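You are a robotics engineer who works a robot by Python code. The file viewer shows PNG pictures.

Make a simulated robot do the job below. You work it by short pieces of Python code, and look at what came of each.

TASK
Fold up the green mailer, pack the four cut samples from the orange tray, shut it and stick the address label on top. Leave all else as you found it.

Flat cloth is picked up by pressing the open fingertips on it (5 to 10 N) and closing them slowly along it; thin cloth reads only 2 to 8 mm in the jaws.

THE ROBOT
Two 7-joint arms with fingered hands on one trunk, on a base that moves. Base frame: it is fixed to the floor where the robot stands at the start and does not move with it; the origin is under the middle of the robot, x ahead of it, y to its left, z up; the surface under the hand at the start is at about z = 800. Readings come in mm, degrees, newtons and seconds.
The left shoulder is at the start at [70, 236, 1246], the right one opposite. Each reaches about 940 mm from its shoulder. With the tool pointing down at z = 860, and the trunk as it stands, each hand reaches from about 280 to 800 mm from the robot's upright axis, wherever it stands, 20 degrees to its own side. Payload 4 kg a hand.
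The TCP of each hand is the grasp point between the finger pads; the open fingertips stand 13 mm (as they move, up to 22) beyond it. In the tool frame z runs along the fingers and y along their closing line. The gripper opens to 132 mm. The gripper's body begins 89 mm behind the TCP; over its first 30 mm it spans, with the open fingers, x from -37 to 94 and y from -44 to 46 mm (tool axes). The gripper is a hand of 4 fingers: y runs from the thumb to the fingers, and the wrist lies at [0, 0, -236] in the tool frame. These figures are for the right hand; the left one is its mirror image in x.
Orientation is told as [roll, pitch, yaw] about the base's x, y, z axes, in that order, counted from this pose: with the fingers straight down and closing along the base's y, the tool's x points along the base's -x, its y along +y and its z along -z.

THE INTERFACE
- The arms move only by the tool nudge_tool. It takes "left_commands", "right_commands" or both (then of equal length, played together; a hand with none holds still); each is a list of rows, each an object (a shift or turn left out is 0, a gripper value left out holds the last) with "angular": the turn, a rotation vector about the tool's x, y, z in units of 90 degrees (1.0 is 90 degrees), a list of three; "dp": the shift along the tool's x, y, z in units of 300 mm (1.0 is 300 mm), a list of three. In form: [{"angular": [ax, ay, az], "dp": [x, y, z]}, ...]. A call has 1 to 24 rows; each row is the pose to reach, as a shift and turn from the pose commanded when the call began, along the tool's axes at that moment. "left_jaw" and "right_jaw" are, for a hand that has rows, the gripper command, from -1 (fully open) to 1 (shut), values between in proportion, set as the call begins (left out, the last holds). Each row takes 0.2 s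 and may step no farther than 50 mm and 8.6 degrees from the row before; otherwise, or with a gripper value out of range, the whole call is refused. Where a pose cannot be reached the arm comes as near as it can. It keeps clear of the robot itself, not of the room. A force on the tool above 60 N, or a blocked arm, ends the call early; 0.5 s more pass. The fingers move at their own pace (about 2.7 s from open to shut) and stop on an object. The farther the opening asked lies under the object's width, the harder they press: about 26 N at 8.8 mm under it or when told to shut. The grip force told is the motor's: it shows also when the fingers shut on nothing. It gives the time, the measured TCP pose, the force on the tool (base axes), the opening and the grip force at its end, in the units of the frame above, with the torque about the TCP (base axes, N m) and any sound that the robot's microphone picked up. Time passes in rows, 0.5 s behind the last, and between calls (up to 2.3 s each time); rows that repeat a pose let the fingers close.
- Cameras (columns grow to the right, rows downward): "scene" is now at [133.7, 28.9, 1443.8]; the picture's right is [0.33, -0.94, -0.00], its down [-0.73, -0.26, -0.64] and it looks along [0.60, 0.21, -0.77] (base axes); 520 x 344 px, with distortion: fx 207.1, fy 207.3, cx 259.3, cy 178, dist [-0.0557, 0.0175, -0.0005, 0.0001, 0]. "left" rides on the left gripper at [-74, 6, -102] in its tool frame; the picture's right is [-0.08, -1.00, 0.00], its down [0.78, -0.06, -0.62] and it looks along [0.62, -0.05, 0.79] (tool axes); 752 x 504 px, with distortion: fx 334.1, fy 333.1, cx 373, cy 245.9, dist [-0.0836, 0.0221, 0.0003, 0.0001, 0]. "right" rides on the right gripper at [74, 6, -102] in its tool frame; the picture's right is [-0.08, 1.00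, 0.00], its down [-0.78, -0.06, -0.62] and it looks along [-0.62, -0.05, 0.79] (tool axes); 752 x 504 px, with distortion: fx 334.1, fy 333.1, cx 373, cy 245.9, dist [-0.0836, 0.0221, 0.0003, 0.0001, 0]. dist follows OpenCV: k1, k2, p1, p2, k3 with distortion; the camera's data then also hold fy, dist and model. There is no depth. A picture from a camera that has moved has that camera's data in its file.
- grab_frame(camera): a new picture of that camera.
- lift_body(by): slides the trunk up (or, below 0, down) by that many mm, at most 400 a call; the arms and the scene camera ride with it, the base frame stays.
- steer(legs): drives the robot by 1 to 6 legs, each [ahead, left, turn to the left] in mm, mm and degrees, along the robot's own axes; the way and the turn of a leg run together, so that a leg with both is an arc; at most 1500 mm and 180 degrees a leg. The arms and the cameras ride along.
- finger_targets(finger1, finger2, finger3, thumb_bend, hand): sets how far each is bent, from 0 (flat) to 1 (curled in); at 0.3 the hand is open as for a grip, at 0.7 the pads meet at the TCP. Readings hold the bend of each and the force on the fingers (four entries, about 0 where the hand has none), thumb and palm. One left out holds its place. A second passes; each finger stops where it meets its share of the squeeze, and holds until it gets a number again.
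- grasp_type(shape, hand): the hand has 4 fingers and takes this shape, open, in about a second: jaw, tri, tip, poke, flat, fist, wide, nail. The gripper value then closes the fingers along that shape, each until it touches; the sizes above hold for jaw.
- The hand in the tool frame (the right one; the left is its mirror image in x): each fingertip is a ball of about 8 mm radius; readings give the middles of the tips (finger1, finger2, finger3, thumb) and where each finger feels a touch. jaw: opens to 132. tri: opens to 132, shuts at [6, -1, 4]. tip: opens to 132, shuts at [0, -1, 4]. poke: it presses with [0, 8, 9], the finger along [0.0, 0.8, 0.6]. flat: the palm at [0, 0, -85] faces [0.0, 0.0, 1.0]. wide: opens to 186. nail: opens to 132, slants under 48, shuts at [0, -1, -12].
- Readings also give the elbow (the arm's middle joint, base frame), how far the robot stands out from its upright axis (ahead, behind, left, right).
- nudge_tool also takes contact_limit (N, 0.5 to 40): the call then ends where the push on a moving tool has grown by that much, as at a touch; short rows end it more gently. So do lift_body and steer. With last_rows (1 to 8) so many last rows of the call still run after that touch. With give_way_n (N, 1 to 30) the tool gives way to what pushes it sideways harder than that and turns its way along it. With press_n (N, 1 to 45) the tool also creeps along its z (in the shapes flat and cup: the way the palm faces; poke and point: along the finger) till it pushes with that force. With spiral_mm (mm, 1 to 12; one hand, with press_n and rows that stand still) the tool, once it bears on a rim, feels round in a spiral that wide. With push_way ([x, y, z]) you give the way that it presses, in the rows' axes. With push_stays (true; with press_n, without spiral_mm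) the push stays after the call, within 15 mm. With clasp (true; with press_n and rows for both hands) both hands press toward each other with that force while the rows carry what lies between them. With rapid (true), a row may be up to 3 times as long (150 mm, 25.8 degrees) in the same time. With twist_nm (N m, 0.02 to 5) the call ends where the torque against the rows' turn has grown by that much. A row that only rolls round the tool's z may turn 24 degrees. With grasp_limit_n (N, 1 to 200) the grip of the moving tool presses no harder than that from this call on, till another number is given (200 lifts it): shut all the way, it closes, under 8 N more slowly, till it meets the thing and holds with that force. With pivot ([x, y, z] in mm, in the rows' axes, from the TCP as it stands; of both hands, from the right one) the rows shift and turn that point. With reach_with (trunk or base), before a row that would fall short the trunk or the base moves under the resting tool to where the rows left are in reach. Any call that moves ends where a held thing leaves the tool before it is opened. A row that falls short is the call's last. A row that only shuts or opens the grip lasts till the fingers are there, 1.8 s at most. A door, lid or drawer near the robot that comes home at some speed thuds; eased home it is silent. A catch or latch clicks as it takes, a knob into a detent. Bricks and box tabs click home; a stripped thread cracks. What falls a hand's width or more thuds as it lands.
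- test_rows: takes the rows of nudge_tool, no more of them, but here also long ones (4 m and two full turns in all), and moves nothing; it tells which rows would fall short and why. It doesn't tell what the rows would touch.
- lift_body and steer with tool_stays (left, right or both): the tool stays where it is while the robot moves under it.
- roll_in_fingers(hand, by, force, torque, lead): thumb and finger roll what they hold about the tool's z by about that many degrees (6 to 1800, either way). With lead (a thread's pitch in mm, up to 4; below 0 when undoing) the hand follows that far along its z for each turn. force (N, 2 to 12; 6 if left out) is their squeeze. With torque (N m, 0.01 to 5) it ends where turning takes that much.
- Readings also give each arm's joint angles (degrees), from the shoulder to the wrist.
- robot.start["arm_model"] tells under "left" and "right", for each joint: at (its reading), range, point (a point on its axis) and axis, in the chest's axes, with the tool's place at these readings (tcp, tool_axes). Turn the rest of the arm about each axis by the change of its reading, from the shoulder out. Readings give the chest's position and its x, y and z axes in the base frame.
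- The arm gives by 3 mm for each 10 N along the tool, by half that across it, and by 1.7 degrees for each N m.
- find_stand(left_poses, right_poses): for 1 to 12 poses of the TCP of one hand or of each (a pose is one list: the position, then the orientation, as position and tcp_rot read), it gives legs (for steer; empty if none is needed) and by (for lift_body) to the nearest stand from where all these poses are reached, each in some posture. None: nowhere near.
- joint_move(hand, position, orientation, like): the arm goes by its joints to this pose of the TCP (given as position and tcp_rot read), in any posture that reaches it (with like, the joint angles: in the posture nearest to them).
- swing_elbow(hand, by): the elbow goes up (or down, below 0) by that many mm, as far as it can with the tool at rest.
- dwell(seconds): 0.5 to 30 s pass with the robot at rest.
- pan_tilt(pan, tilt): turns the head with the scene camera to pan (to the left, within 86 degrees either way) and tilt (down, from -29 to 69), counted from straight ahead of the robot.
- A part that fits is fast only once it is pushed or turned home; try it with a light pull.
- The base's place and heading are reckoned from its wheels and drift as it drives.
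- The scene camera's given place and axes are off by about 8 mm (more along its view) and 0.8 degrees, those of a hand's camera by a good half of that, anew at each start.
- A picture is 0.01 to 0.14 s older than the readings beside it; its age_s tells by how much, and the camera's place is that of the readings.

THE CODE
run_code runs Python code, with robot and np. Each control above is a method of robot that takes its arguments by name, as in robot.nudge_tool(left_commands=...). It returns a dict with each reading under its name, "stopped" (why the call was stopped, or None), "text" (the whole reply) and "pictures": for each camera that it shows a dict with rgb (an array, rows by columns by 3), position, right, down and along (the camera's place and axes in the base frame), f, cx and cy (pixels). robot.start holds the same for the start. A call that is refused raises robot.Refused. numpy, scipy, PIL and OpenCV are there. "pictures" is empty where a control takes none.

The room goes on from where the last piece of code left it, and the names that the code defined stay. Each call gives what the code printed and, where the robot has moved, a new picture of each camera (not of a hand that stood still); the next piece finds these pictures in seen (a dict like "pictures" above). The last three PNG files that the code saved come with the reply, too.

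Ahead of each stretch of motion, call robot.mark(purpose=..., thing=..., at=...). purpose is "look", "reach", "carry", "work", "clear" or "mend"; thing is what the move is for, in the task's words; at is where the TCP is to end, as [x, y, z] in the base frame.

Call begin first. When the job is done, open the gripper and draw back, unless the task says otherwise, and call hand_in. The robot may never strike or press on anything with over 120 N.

Request:
begin()

```text
The code runs in /workdir/runs/start0.
time: 0.0
left_position: [445.9, 333.6, 1070.0]
left_tcp_rot: [0.0, 0.1, 0.0]
left_wrist_force: [0.5, -0.2, -0.4]
left_moment: [-0.02, 0.0, 0.02]
left_gripper_width: 131.8
left_gripper_force: 0.0
left_shape: jaw
left_bend: [0.3, 0.3, 0.3, 0.3]
left_finger forces: [0.0, 0.0, 0.0, 0.0, 0.1, 0.0]
left_fingertips: [[-22.4, 74.3, 4.6], [0.2, 74.0, 5.1], [23.2, 74.1, 5.1], [-0.4, -76.8, 4.3]]
left_joint angles: [-20.1, 139.1, 19.8, 121.4, -56.0, 33.0, -120.5]
left_elbow: [190.3, 454.8, 1490.2]
right_position: [544.3, -126.6, 1083.9]
right_tcp_rot: [-0.1, 0.0, 0.0]
right_wrist_force: [-0.1, 1.0, 0.2]
right_moment: [0.0, 0.01, -0.02]
right_gripper_width: 131.8
right_gripper_force: 0.1
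right_shape: jaw
right_bend: [0.3, 0.3, 0.3, 0.3]
right_finger forces: [0.0, 0.1, 0.0, 0.1, 0.0, 0.1]
right_fingertips: [[22.8, 74.0, 4.7], [0.0, 73.3, 4.9], [-22.8, 74.7, 4.5], [0.0, -75.5, 4.2]]
right_joint angles: [120.6, 24.4, -108.1, 93.7, -83.7, 27.1, 66.5]
right_elbow: [358.1, -355.2, 1405.2]
trunk travel left (down, up): [-725.0, 215.0]
robot x, y, heading: [-2.4, -0.1, 0.0]
stands out: [596.0, 288.0, 539.0, 427.0]
chest position: [3.9, 0.9, 1244.7]
chest axes: [[1.0, 0.0, -0.0034], [0.0, 1.0, -0.0007], [0.0034, 0.0007, 1.0]]
head pan, tilt: [19.4, 50.1]
at 0 s; pictures: scene, right, left
```

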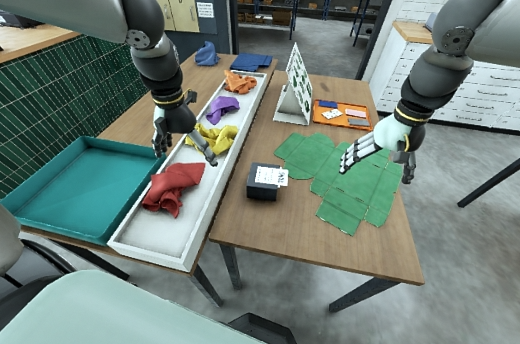

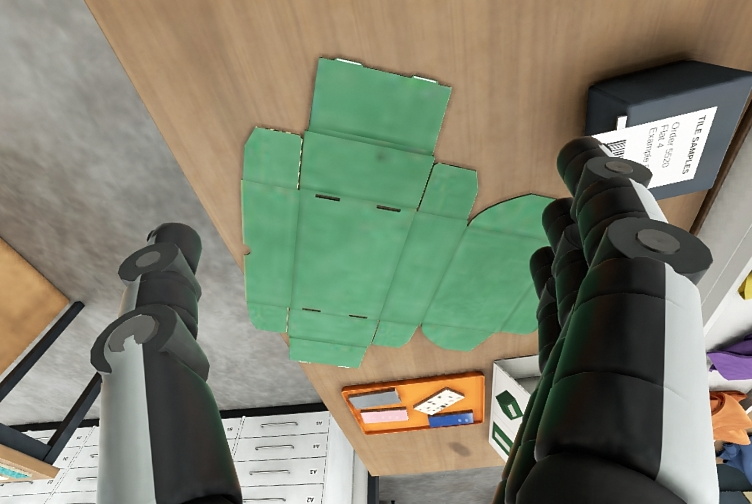

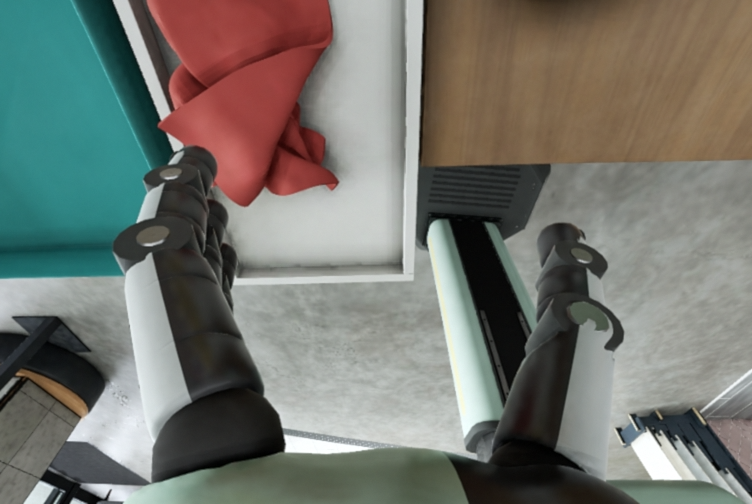

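```python
import cv2, json
from PIL import Image
print(robot.start.keys())
for k,v in robot.start['pictures'].items():
    print(k,{a:(b if a!='rgb' else b.shape) for a,b in v.items()})
print(robot.start['arm_model'])
print([m for m in dir(robot) if not m.startswith('_')])
P0=robot.start['pictures']
def sv(img,name,box=None,s=3):
    if isinstance(img,dict): img=img['rgb']
    if box: img=img[box[1]:box[3],box[0]:box[2]]
    img=cv2.resize(np.ascontiguousarray(img),None,fx=s,fy=s,interpolation=cv2.INTER_CUBIC)
    Image.fromarray(img).save(name)
sv(P0['scene'],'a.png',(220,20,460,300),5)
sv(P0['right'],'b.png',(220,30,600,400),3)
sv(P0['right'],'c.png',(300,320,560,480),5)
```

```text
dict_keys(['stopped', 'text', 'time', 'left_position', 'left_tcp_rot', 'left_wrist_force', 'left_moment', 'left_gripper_width', 'left_gripper_force', 'left_shape', 'left_bend', 'left_finger forces', 'left_fingertips', 'left_joint angles', 'left_elbow', 'right_position', 'right_tcp_rot', 'right_wrist_force', 'right_moment', 'right_gripper_width', 'right_gripper_force', 'right_shape', 'right_bend', 'right_finger forces', 'right_fingertips', 'right_joint angles', 'right_elbow', 'trunk travel left (down, up)', 'robot x, y, heading', 'stands out', 'chest position', 'chest axes', 'head pan, tilt', 'pictures', 'arm_model'])
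scene {'position': array([ 133.7,   28.9, 1443.8]), 'right': array([ 3.322e-01, -9.432e-01, -4.000e-04]), 'down': array([-0.7262, -0.2555, -0.6382]), 'along': array([ 0.6019,  0.2123, -0.7699]), 'f': 207.1, 'cx': 259.3, 'cy': 178.0, 'fy': 207.3, 'dist': array([-0.0557,  0.0175, -0.0005,  0.0001,  0.    ]), 'model': 'radial', 'age_s': 0.05, 'rgb': (344, 520, 3)}
right {'position': array([ 471.3, -120.9, 1185.5]), 'right': array([ 7.900e-02,  9.969e-01, -9.000e-04]), 'down': array([ 0.7857, -0.0617,  0.6156]), 'along': array([ 0.6136, -0.0494, -0.7881]), 'f': 334.1, 'cx': 373.0, 'cy': 245.9, 'fy': 333.1, 'dist': array([-0.0836,  0.0221,  0.0003,  0.0001,  0.    ]), 'model': 'radial', 'age_s': 0.039, 'rgb': (504, 752, 3)}
left {'position': array([ 519.5,  339.2, 1171.5]), 'right': array([ 7.860e-02, -9.969e-01,  2.000e-04]), 'down': array([-0.7844, -0.0617,  0.6172]), 'along': array([-0.6153, -0.0487, -0.7868]), 'f': 334.1, 'cx': 373.0, 'cy': 245.9, 'fy': 333.1, 'dist': array([-0.0836,  0.0221,  0.0003,  0.0001,  0.    ]), 'model': 'radial', 'age_s': 0.015, 'rgb': (504, 752, 3)}
{'left': {'at': [-20.06, 139.13, 19.84, 121.35, -56.01, 33.05, -120.48], 'range': [[-66.0, 170.0], [-23.0, 147.0], [-147.0, 147.0], [2.0, 144.0], [-84.0, 84.0], [-115.0, 115.0], [-172.0, 172.0]], 'point': [[65.8, 161.3, 0.6], [65.8, 234.6, 0.7], [92.6, 302.7, 74.8], [185.2, 453.6, 244.4], [400.0, 310.3, 131.4], [437.3, 332.1, 65.8], [437.6, 332.1, 10.8]], 'axis': [[0.0, -1.0, -0.0007], [0.9405, 0.0003, -0.3398], [-0.257, -0.6538, -0.7117], [0.11, 0.7119, -0.6937], [-0.719, -0.4249, -0.55], [-0.5075, 0.8617, -0.0022], [-0.0059, -0.0009, 1.0]], 'slides': [False, False, False, False, False, False, False], 'tcp': [438.7, 332.3, -170.5], 'tool_axes': [[-1.0, -0.0002, -0.0059], [-0.0002, 1.0, 0.0009], [0.0059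, 0.0009, -1.0]]}, 'right': {'at': [120.58, 24.38, -108.06, 93.73, -83.7, 27.14, 66.45], 'range': [[-66.0, 170.0], [-23.0, 147.0], [-147.0, 147.0], [2.0, 144.0], [-84.0, 84.0], [-115.0, 115.0], [-172.0, 172.0]], 'point': [[65.8, -163.2, 0.4], [65.8, -236.4, 0.3], [147.4, -279.5, 48.9], [353.2, -352.8, 160.1], [503.1, -114.3, 147.9], [536.3, -128.6, 78.2], [536.6, -128.6, 23.2]], 'axis': [[0.0, -1.0, -0.0007], [0.5117, 0.0006, -0.8592], [0.7825, -0.4132, 0.4657], [-0.3765, 0.2817, 0.8825], [0.8131, -0.356, 0.4605], [0.3999, 0.9165, 0.0023], [0.0055, 0.0001, -1.0]], 'slides': [False, False, False, False, False, False, False], 'tcp': [537.6, -128.6, -158.1], 'tool_axes': [[-1.0, 0.0005, -0.0055], [0.0005, 1.0, 0.0001], [0.0055, 0.0001, -1.0]]}}
['Refused', 'start']
at 0 s; pictures: a.png, b.png, c.png
```

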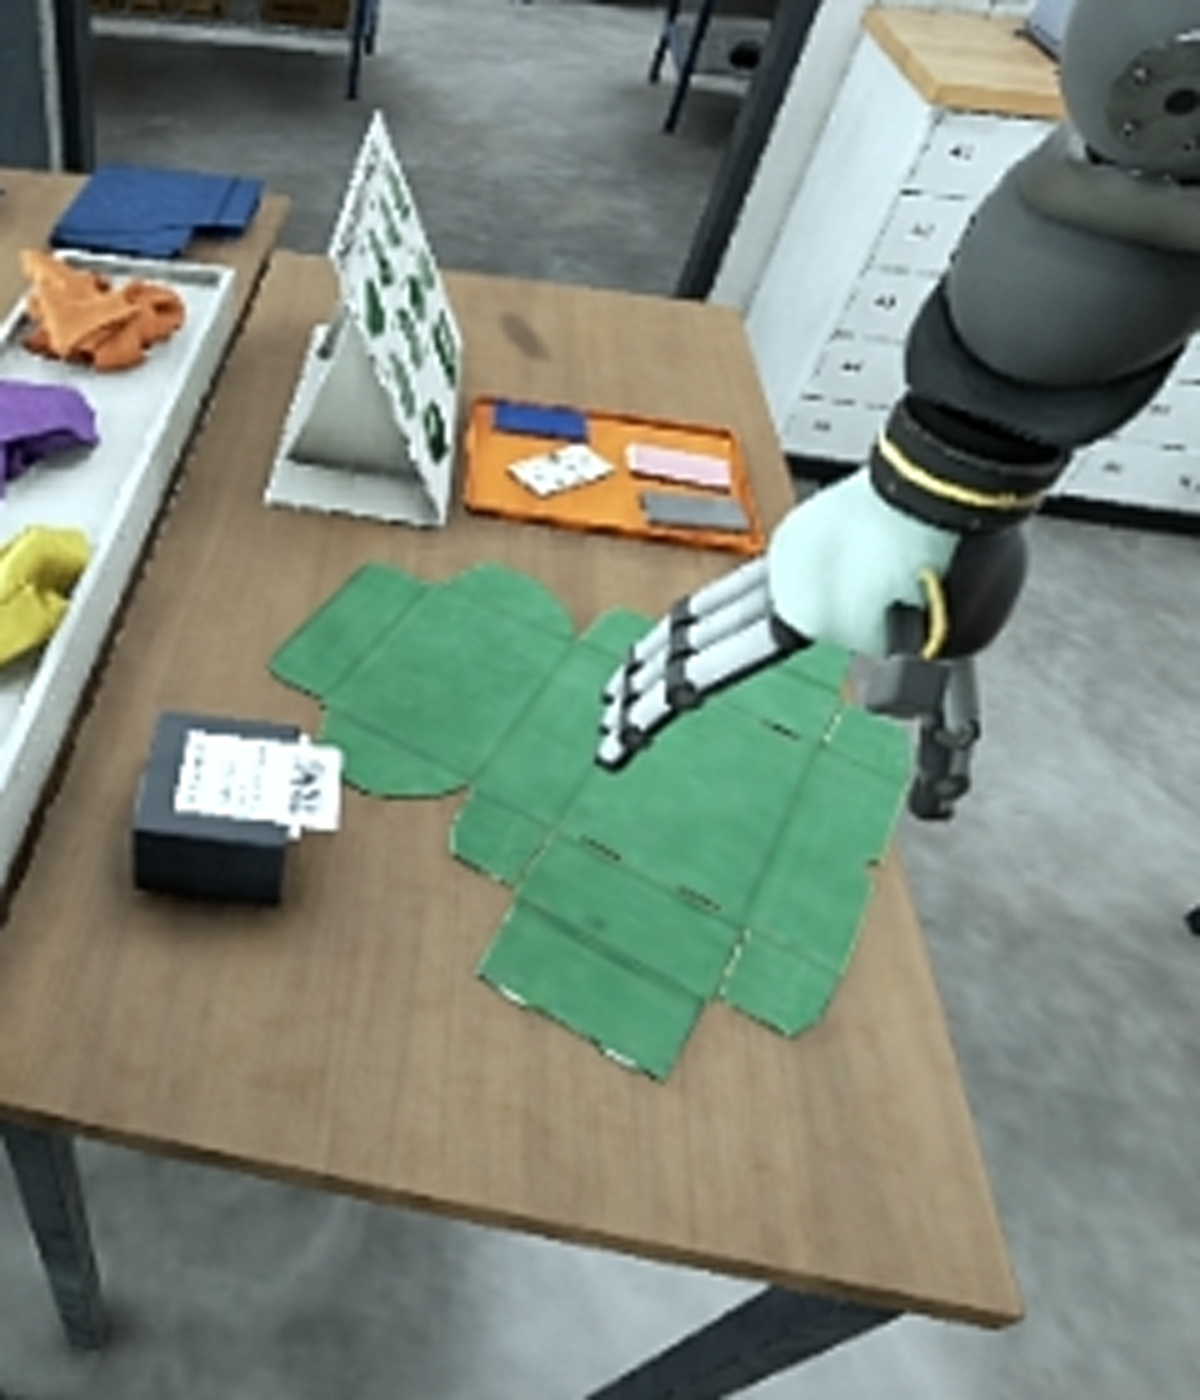

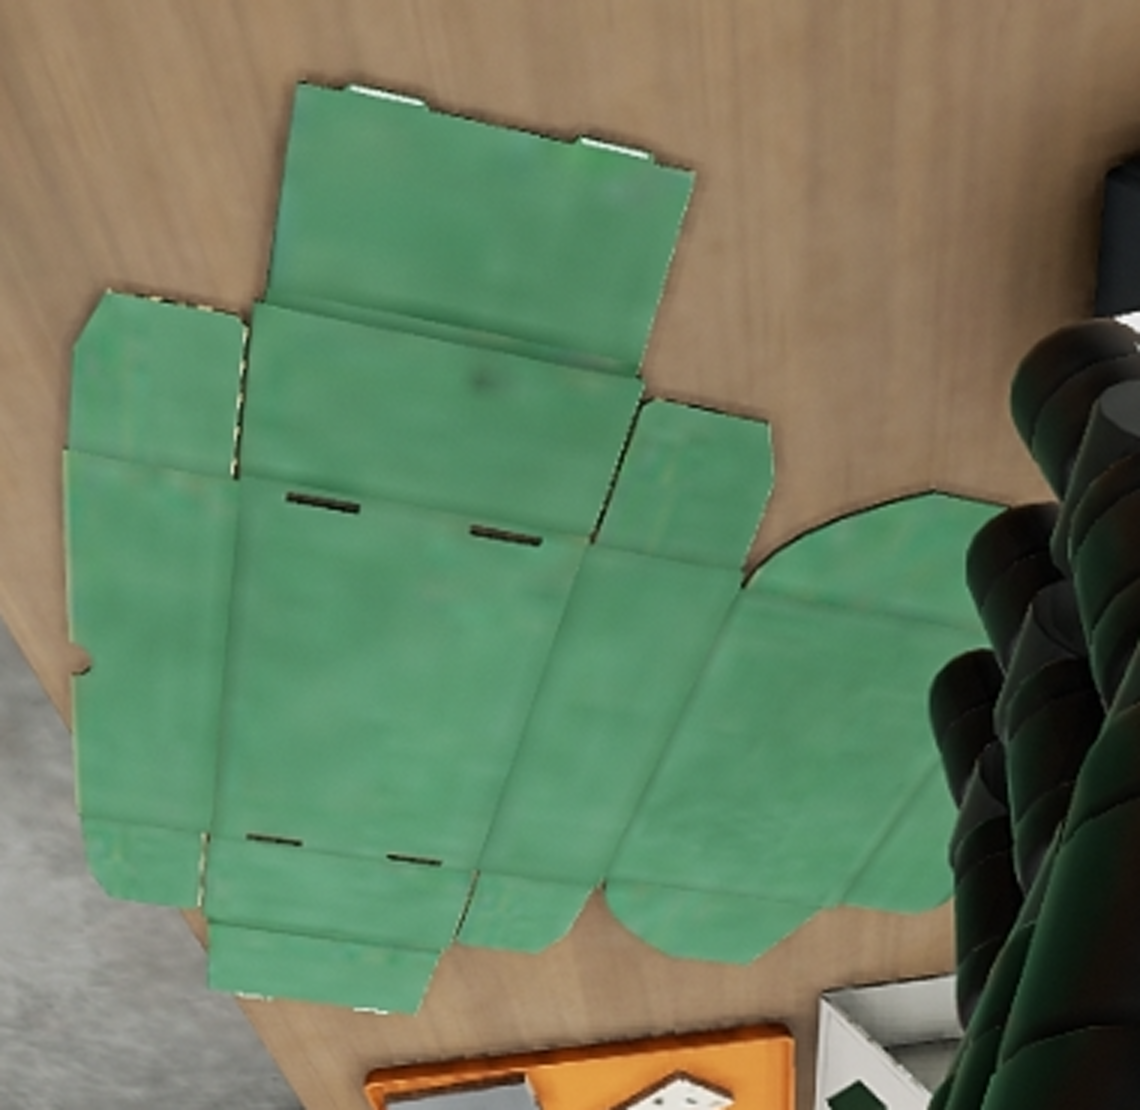

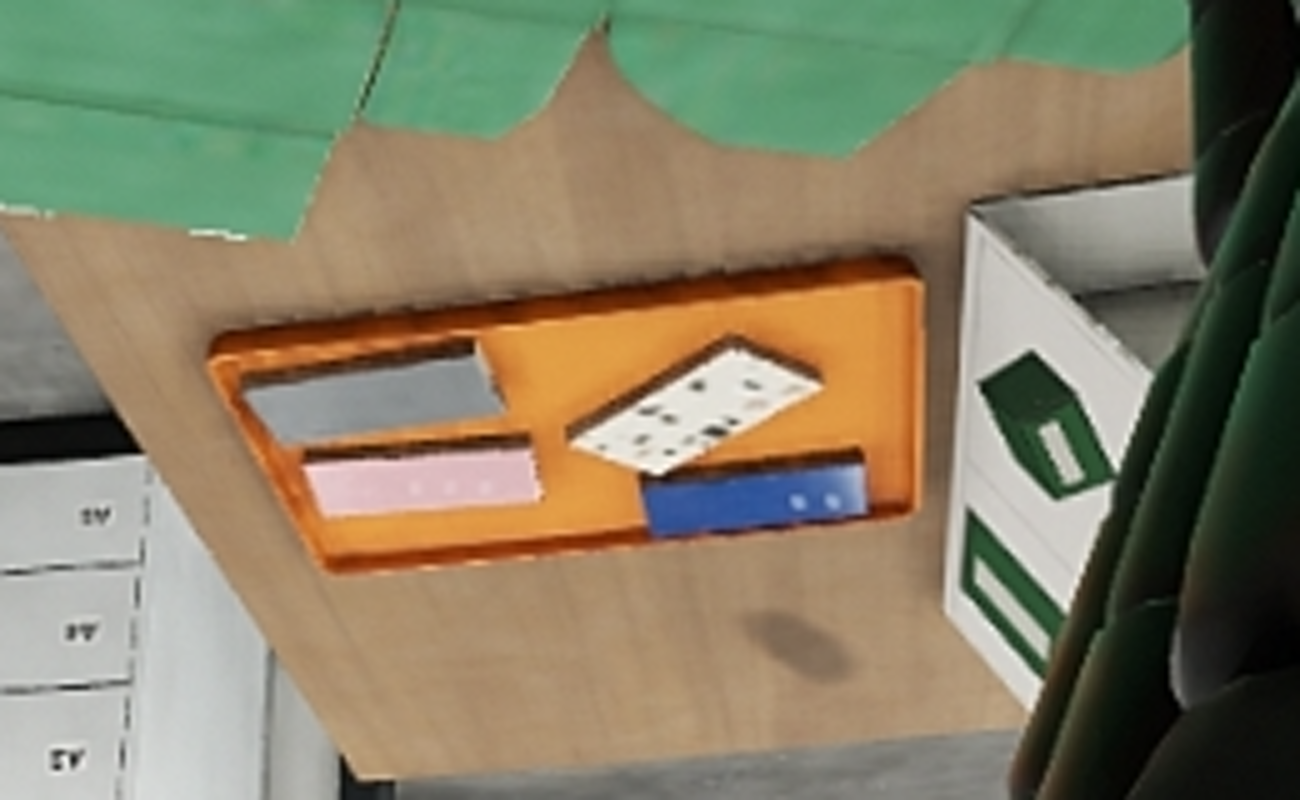

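```python
def Kd(p):
    return np.array([[p['f'],0,p['cx']],[0,p.get('fy',p['f']),p['cy']],[0,0,1.]]),np.array(p['dist'],float)
def Rc(p):
    R=np.array([p['right'],p['down'],p['along']],float)
    u,_,vt=np.linalg.svd(R); return u@vt
def ray(p,uv):
    K,d=Kd(p)
    n=cv2.undistortPointsIter(np.array(uv,float).reshape(-1,1,2),K,d,None,None,(3,50,1e-9)).reshape(-1,2)
    v=np.c_[n,np.ones(len(n))]@Rc(p)
    return v/np.linalg.norm(v,axis=1)[:,None]
def onz(p,uv,z=800):
    v=ray(p,uv); o=np.array(p['position'],float)
    return o+v*((z-o[2])/v[:,2])[:,None]
def proj(p,X):
    X=np.array(X,float).reshape(-1,3)
    c=(X-p['position'])@Rc(p).T
    x=c[:,0]/c[:,2]; y=c[:,1]/c[:,2]; r2=x*x+y*y
    k1,k2,p1,p2,k3=p['dist']
    f=1+k1*r2+k2*r2*r2+k3*r2**3
    xd=x*f+2*p1*x*y+p2*(r2+2*x*x); yd=y*f+p1*(r2+2*y*y)+2*p2*x*y
    uv=np.c_[p['f']*xd+p['cx'],p['fy']*yd+p['cy']]
    uv[c[:,2]<=0]=-1e4
    return uv
def tri(obs):
    A=np.zeros((3,3));b=np.zeros(3)
    L=[]
    for p,uv in obs:
        v=ray(p,[uv])[0];M=np.eye(3)-np.outer(v,v);A+=M;b+=M@p['position'];L.append((M,p['position']))
    X=np.linalg.solve(A,b)
    return X,[round(float(np.linalg.norm(M@(X-o))),1) for M,o in L]
def top(p,x0,x1,y0,y1,z=800,s=2,grid=50,name=None):
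    # picture: right = +x, up = +y
    xs=np.arange(x0,x1,1/s);ys=np.arange(y1,y0,-1/s)
    X,Y=np.meshgrid(xs,ys)
    uv=proj(p,np.c_[X.ravel(),Y.ravel(),np.full(X.size,z)]).astype(np.float32)
    im=cv2.remap(p['rgb'],uv[:,0].reshape(X.shape),uv[:,1].reshape(X.shape),cv2.INTER_CUBIC)
    if grid:
        for x in range(int(np.ceil(x0/grid))*grid,int(x1),grid):
            u=int((x-x0)*s);cv2.putText(im,str(x),(u+2,12),0,0.4,(255,255,0),1)
            for y in range(int(np.ceil(y0/grid))*grid,int(y1),grid):
                v=int((y1-y)*s);cv2.drawMarker(im,(u,v),(255,255,0),0,7,1)
        for y in range(int(np.ceil(y0/grid))*grid,int(y1),grid):
            v=int((y1-y)*s);cv2.putText(im,str(y),(2,v-2),0,0.4,(255,255,0),1)
    if name: Image.fromarray(im).save(name)
    return im
top(P0['right'],300,1350,-400,350,s=1.4,name='a.png')
top(P0['scene'],300,1350,-400,350,s=1.4,name='b.png')
def B(u,v): return (220+(u+.5)/3-.5,30+(v+.5)/3-.5)
def A_(u,v): return (220+(u+.5)/5-.5,20+(v+.5)/5-.5)
for a,b in [((300,82),(667,1080)),((694,172),(478,977)),((323,503),(700,897)),((506,535),(600,848)),((108,292),(792,1037)),((934,491),(360,796)),((745,585),(468,787))]:
    print(tri([(P0['right'],B(*a)),(P0['scene'],A_(*b))]))
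```

```text
(array([ 523.97602683, -182.53887413,  767.60836458]), [3.0, 3.0])
(array([565.84777252, -38.25232417, 765.69957273]), [2.1, 2.1])
(array([ 731.71458208, -213.15146881,  718.55640191]), [2.2, 2.2])
(array([ 748.94120592, -120.63745637,  730.83520095]), [2.3, 2.3])
(array([ 600.01128939, -278.98493835,  750.48416307]), [6.7, 6.7])
(array([719.04460148,  88.35969596, 757.0169602 ]), [5.5, 5.5])
(array([773.57404137,   2.00690961, 745.70876278]), [8.0, 8.0])
at 0 s; pictures: a.png, b.png
```

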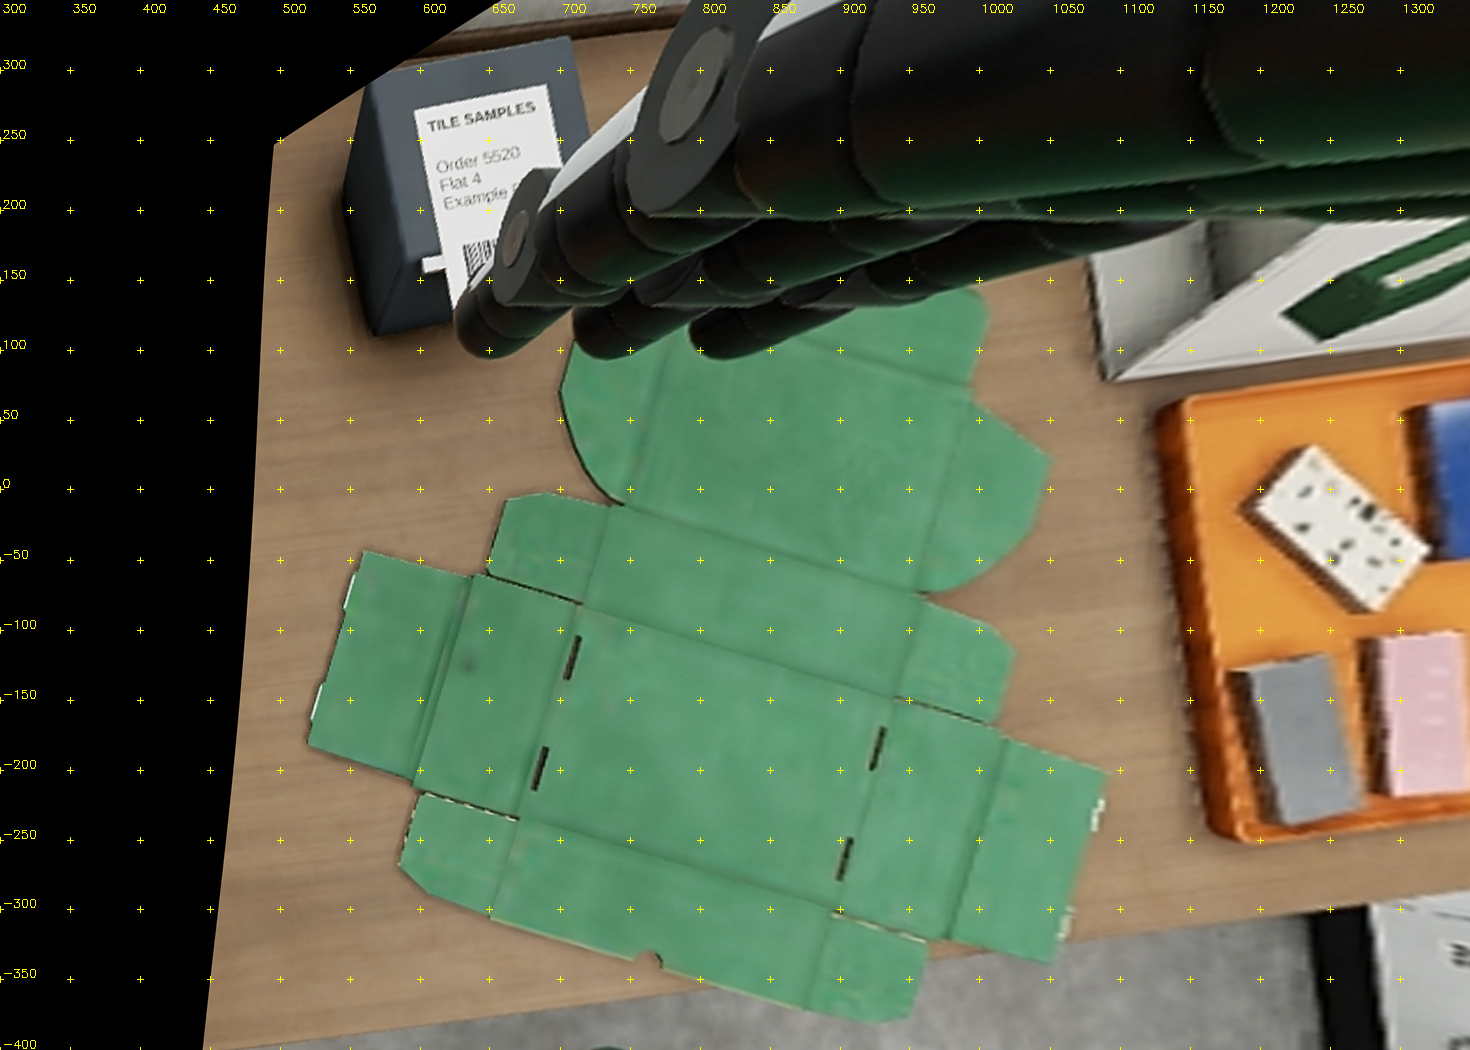

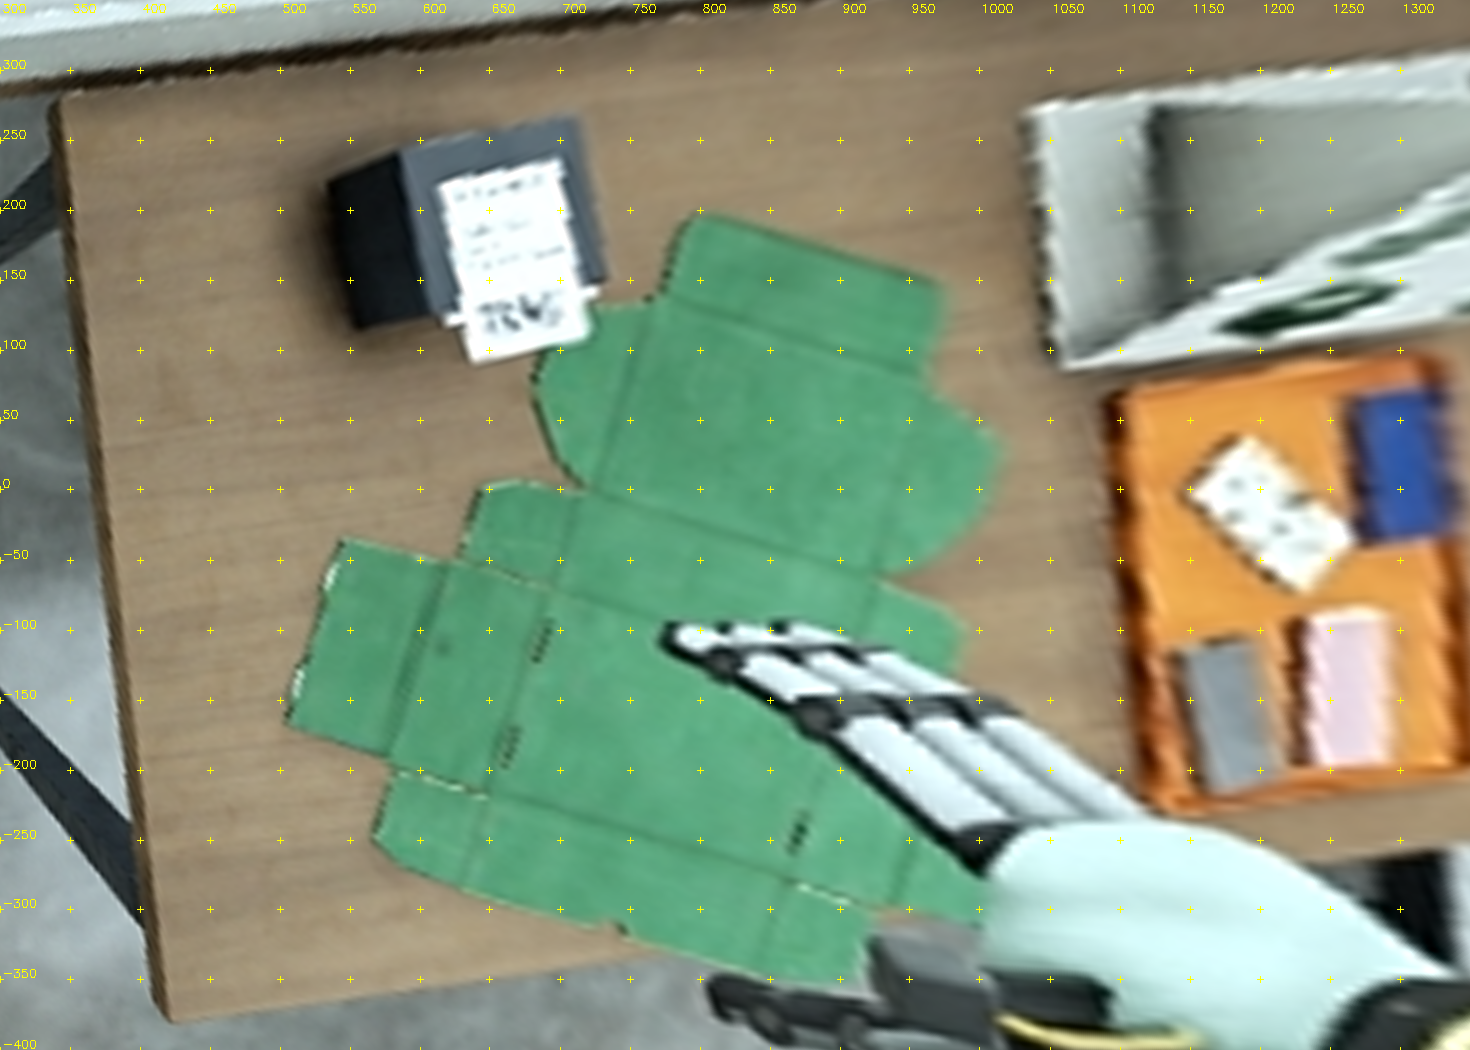

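```python
print(onz(P0['scene'],[(460,205),(331,310),(222,305),(235,287),(260,315),(420,122)],0))
print(onz(P0['right'],[(80,303),(0,385),(100,430),(325,408)],0))
robot.mark(purpose="look",thing="floor at the table's long side",at=[544,-127,1084])
r=robot.pan_tilt(pan=-50,tilt=50)
print(r['text'])
p=robot.grab_frame(camera='scene')
print(p.keys())
P1=p['pictures']['scene']
sv(P1,'a.png',None,2.5)
top(P1,-800,1800,-2000,400,z=0,s=0.45,grid=200,name='b.png');
```

```text
[[ 1.54530793e+03 -1.27385606e+03 -2.27373675e-13]
 [ 4.31499574e+02 -3.23784722e+02  0.00000000e+00]
 [ 2.39900331e+02  3.07830221e+02  0.00000000e+00]
 [ 3.60132614e+02  2.73556561e+02  0.00000000e+00]
 [ 2.68100914e+02  7.24923313e+01  0.00000000e+00]
 [ 2.74031561e+03 -1.11982200e+03  0.00000000e+00]]
[[ 1669.55277822 -1855.13719319     0.        ]
 [ 2507.28009812 -3115.53469        0.        ]
 [ 3296.02831261 -2802.17246434     0.        ]
 [ 2911.17724004  -677.26850128     0.        ]]
time: 1.8
left_position: [445.9, 333.3, 1070.1]
left_tcp_rot: [-0.1, 0.2, 0.0]
left_wrist_force: [-0.1, 0.1, -0.9]
left_moment: [-0.01, 0.0, -0.01]
left_gripper_width: 131.8
left_gripper_force: 0.1
left_shape: jaw
left_bend: [0.3, 0.3, 0.3, 0.3]
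left_finger forces: [0.0, 0.0, 0.1, 0.0, 0.0, 0.0]
left_fingertips: [[-22.4, 74.3, 4.6], [0.2, 74.0, 5.1], [23.2, 74.1, 5.1], [-0.4, -76.8, 4.3]]
left_joint angles: [-20.1, 139.2, 19.9, 121.3, -56.0, 33.1, -120.5]
left_elbow: [190.3, 454.8, 1490.2]
right_position: [544.5, -126.8, 1083.6]
right_tcp_rot: [-0.1, 0.0, 0.0]
right_wrist_force: [0.1, 0.0, 0.3]
right_moment: [0.01, 0.0, -0.02]
right_gripper_width: 131.8
right_gripper_force: 0.0
right_shape: jaw
right_bend: [0.3, 0.3, 0.3, 0.3]
right_finger forces: [0.0, 0.0, 0.1, 0.0, 0.2, 0.0]
right_fingertips: [[22.8, 74.0, 4.7], [0.0, 73.3, 4.9], [-22.8, 74.7, 4.5], [0.0, -75.5, 4.2]]
right_joint angles: [120.5, 24.3, -108.1, 93.6, -83.7, 27.2, 66.4]
right_elbow: [357.9, -351.3, 1405.2]
trunk travel left (down, up): [-725.0, 215.0]
robot x, y, heading: [-2.4, -0.1, 0.0]
stands out: [597.0, 288.0, 539.0, 426.0]
chest position: [3.9, 0.9, 1244.7]
chest axes: [[1.0, 0.0, -0.0034], [0.0, 1.0, -0.0007], [0.0034, 0.0007, 1.0]]
head pan, tilt: [-49.9, 50.0]
dict_keys(['stopped', 'text', 'taken', 'pictures'])
at 2 s; pictures: scene, a.png, b.png
```

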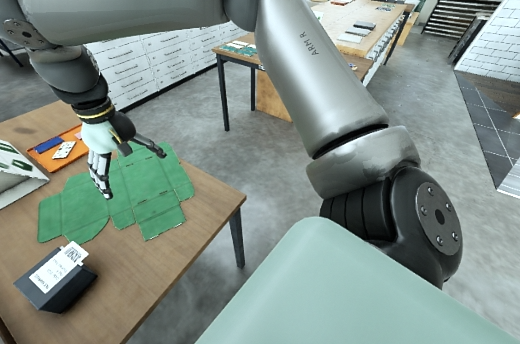

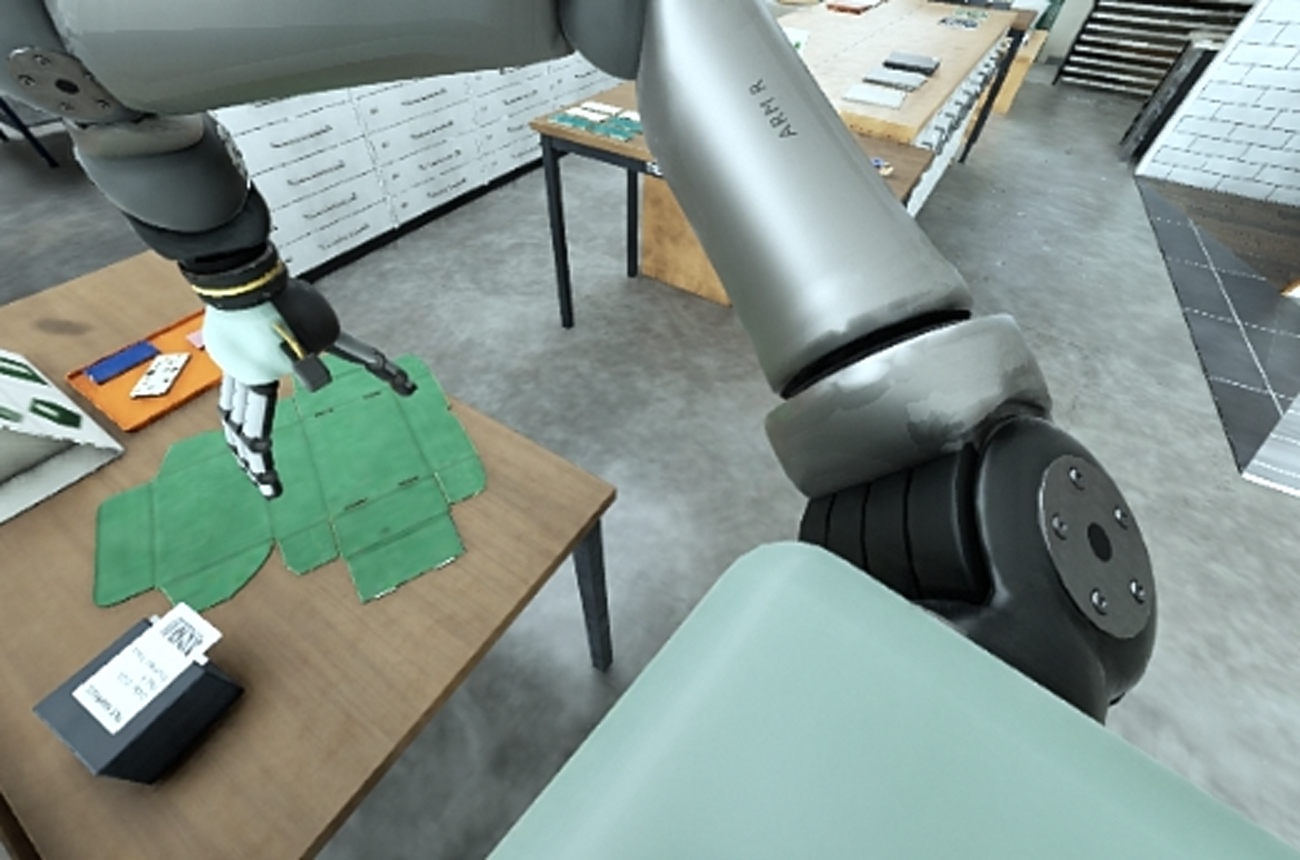

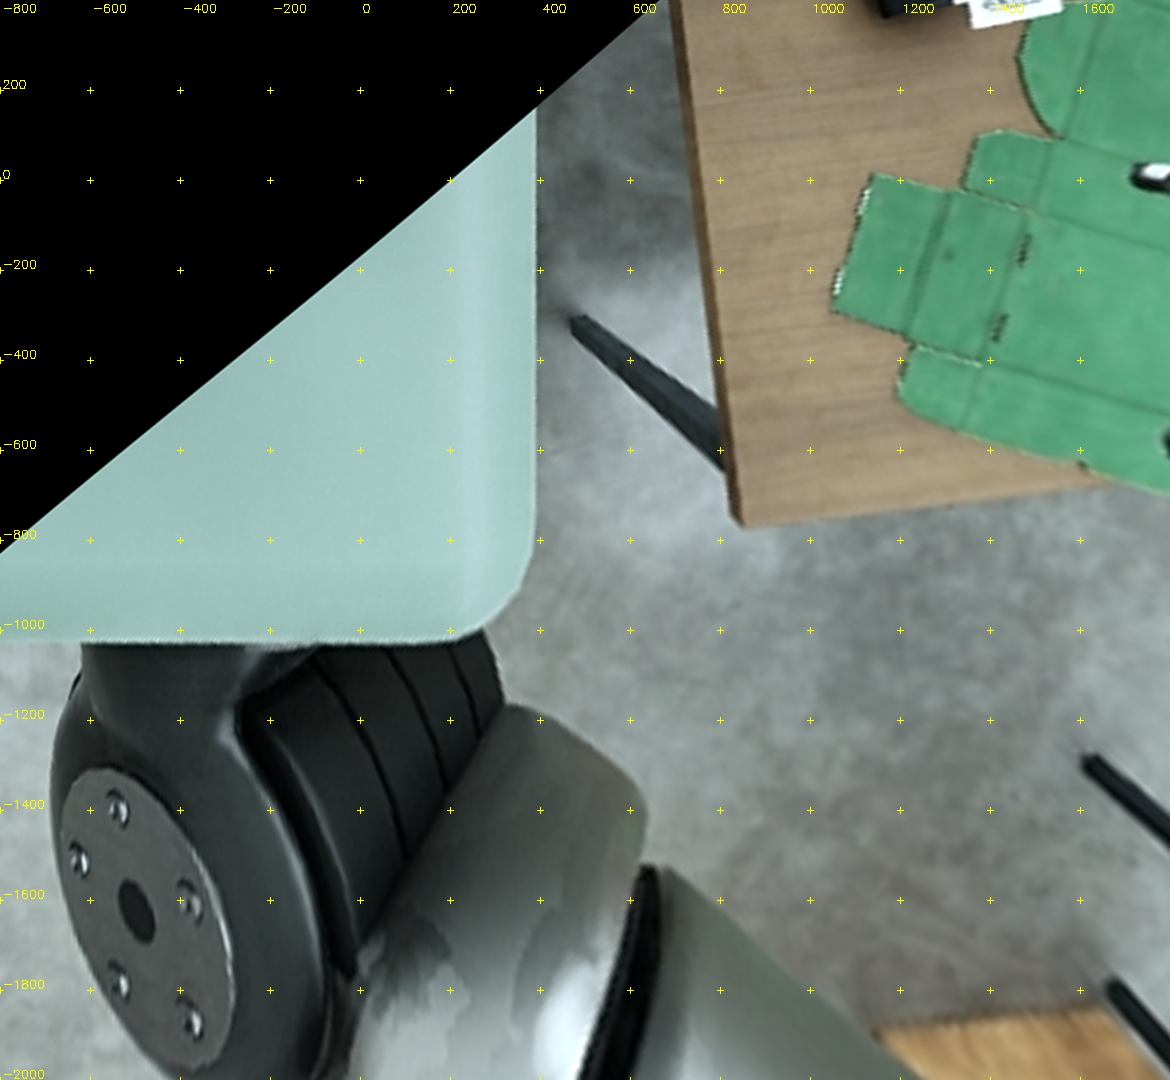

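```python
top(P0['left'],-1500,900,-1800,700,z=0,s=0.45,grid=200,name='a.png');
for z in (720,760,800):
    print(z,onz(P1,np.array([(530,125),(650,165),(905,205),(935,152)])/2.5,z).round())
print(onz(P1,np.array([(567,326),(632,276),(728,305),(1135,177),(1240,475),(1299,492)])/2.5,0).round())
top(P1,300,1350,-400,350,s=1.4,name='b.png')
sv(P1,'c.png',(200,0,420,140),6)
```

```text
720 [[ 1908. -1481.   720.]
 [ 1295. -1485.   720.]
 [  513. -1782.   720.]
 [  595. -2279.   720.]]
760 [[ 1809. -1403.   760.]
 [ 1230. -1407.   760.]
 [  491. -1687.   760.]
 [  568. -2157.   760.]]
800 [[ 1709. -1325.   800.]
 [ 1164. -1328.   800.]
 [  469. -1592.   800.]
 [  542. -2035.   800.]]
[[ 1615. -1289.    -0.]
 [ 1660. -1786.     0.]
 [ 1151. -1894.     0.]
 [ -140. -5033.     0.]
 [ -851. -2269.     0.]
 [-1015. -2310.     0.]]
at 2 s; pictures: a.png, b.png, c.png
```

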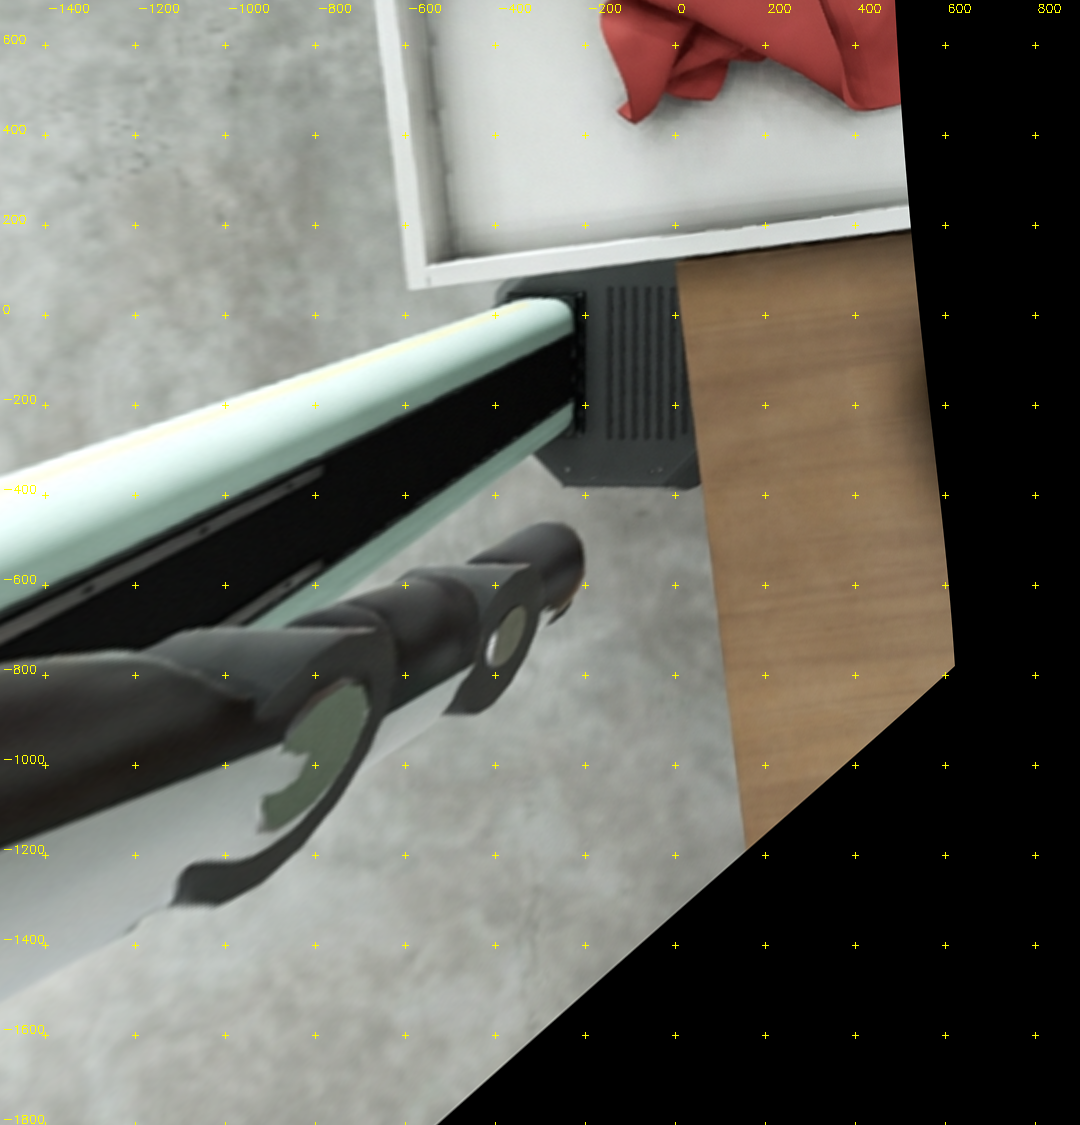

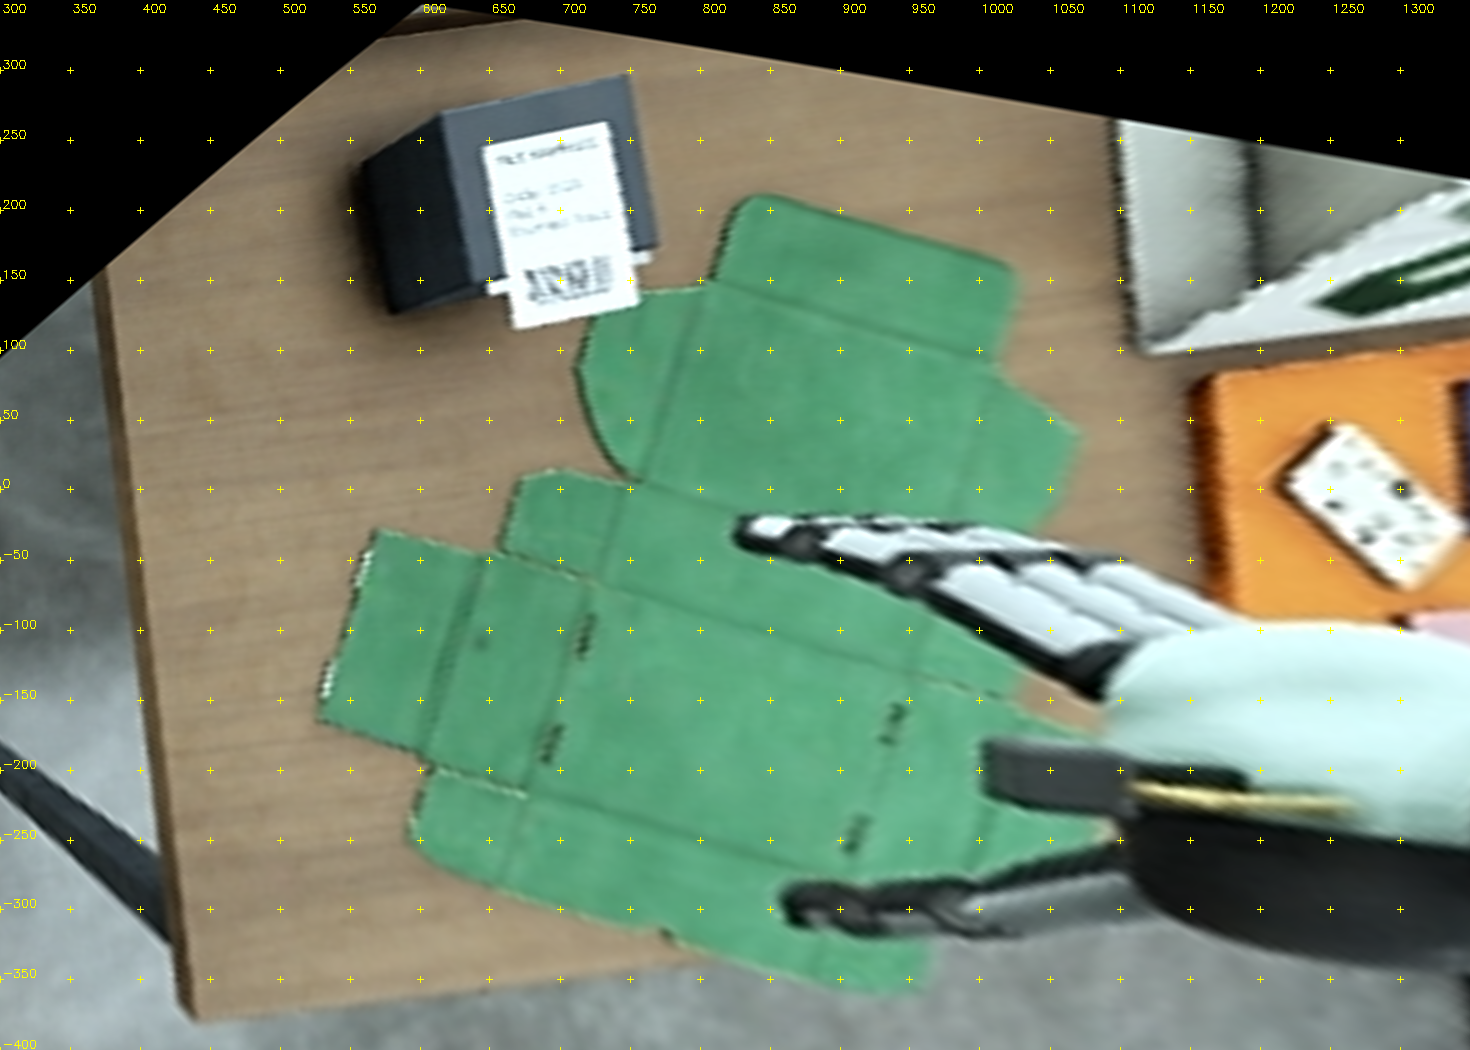

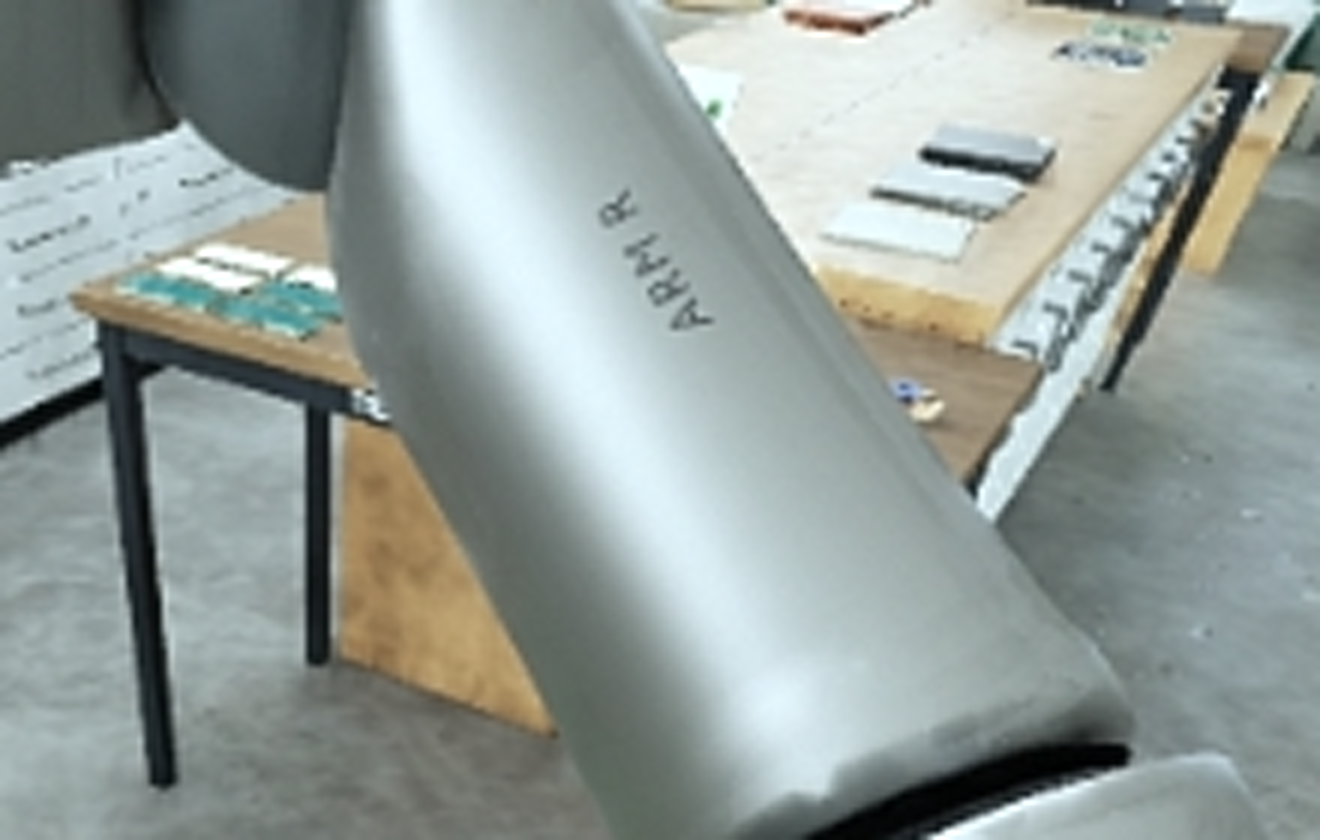

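```python
from scipy.spatial.transform import Rotation as Rot
def leg(p0,p1):
    th=np.radians(p1[2]-p0[2]); d=np.array(p1[:2])-p0[:2]
    a=np.radians(p0[2])+th/2
    c,s=np.cos(a),np.sin(a)
    k=1 if abs(th)<1e-6 else (th/2)/np.sin(th/2)
    return [float(k*(c*d[0]+s*d[1])),float(k*(-s*d[0]+c*d[1])),float(p1[2]-p0[2])]
W=[(-2.4,0,0),(110,-720,48),(858,-750,96.5)]
legs=[leg(W[i],W[i+1]) for i in range(2)];print(legs)
robot.mark(purpose="reach",thing="green mailer (drive to its front)",at=[922,-195,1084])
r=robot.steer(legs=legs)
print(r['stopped'],r['robot x, y, heading'])
r=robot.pan_tilt(pan=0,tilt=52)
print(r['text'])
def grab(c): return robot.grab_frame(camera=c)['pictures'][c]
P2={c:grab(c) for c in ('scene','left','right')}
sv(P2['scene'],'a.png',None,2.5)
```

```text
[[-195.84498708415128, -724.4707342464395, 48.0], [205.54868590980843, -743.5388629504835, 48.5]]
None [862.8, -725.7, 97.1]
time: 11.6
left_position: [477.4, -326.5, 1072.7]
left_tcp_rot: [0.0, 0.1, 97.1]
left_wrist_force: [0.4, 0.6, -0.3]
left_moment: [0.01, -0.01, -0.02]
left_gripper_width: 131.8
left_gripper_force: 0.0
left_shape: jaw
left_bend: [0.3, 0.3, 0.3, 0.3]
left_finger forces: [0.1, 0.0, 0.0, 0.1, 0.0, 0.0]
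left_fingertips: [[-22.4, 74.3, 4.6], [0.2, 74.0, 5.1], [23.2, 74.1, 5.1], [-0.4, -76.8, 4.3]]
left_joint angles: [-20.1, 139.1, 19.9, 121.3, -56.0, 33.1, -120.5]
left_elbow: [389.7, -596.0, 1490.4]
right_position: [921.7, -169.6, 1084.6]
right_tcp_rot: [-0.1, 0.1, 97.1]
right_wrist_force: [-0.3, 0.0, 0.2]
right_moment: [-0.02, 0.02, 0.01]
right_gripper_width: 131.8
right_gripper_force: 0.1
right_shape: jaw
right_bend: [0.3, 0.3, 0.3, 0.3]
right_finger forces: [0.0, 0.1, 0.0, 0.0, 0.0, 0.0]
right_fingertips: [[22.8, 74.0, 4.7], [0.0, 73.3, 4.9], [-22.8, 74.7, 4.5], [0.0, -75.5, 4.2]]
right_joint angles: [120.6, 24.3, -108.1, 93.6, -83.8, 27.2, 66.4]
right_elbow: [1169.9, -327.3, 1406.7]
trunk travel left (down, up): [-725.0, 215.0]
robot x, y, heading: [862.9, -725.6, 97.1]
stands out: [597.0, 288.0, 539.0, 426.0]
chest position: [862.5, -723.8, 1245.9]
chest axes: [[-0.1238, 0.9923, -0.0034], [-0.9923, -0.1238, -0.0007], [-0.0011, 0.0033, 1.0]]
head pan, tilt: [0.0, 52.0]
at 12 s; pictures: scene, right, left, a.png
```

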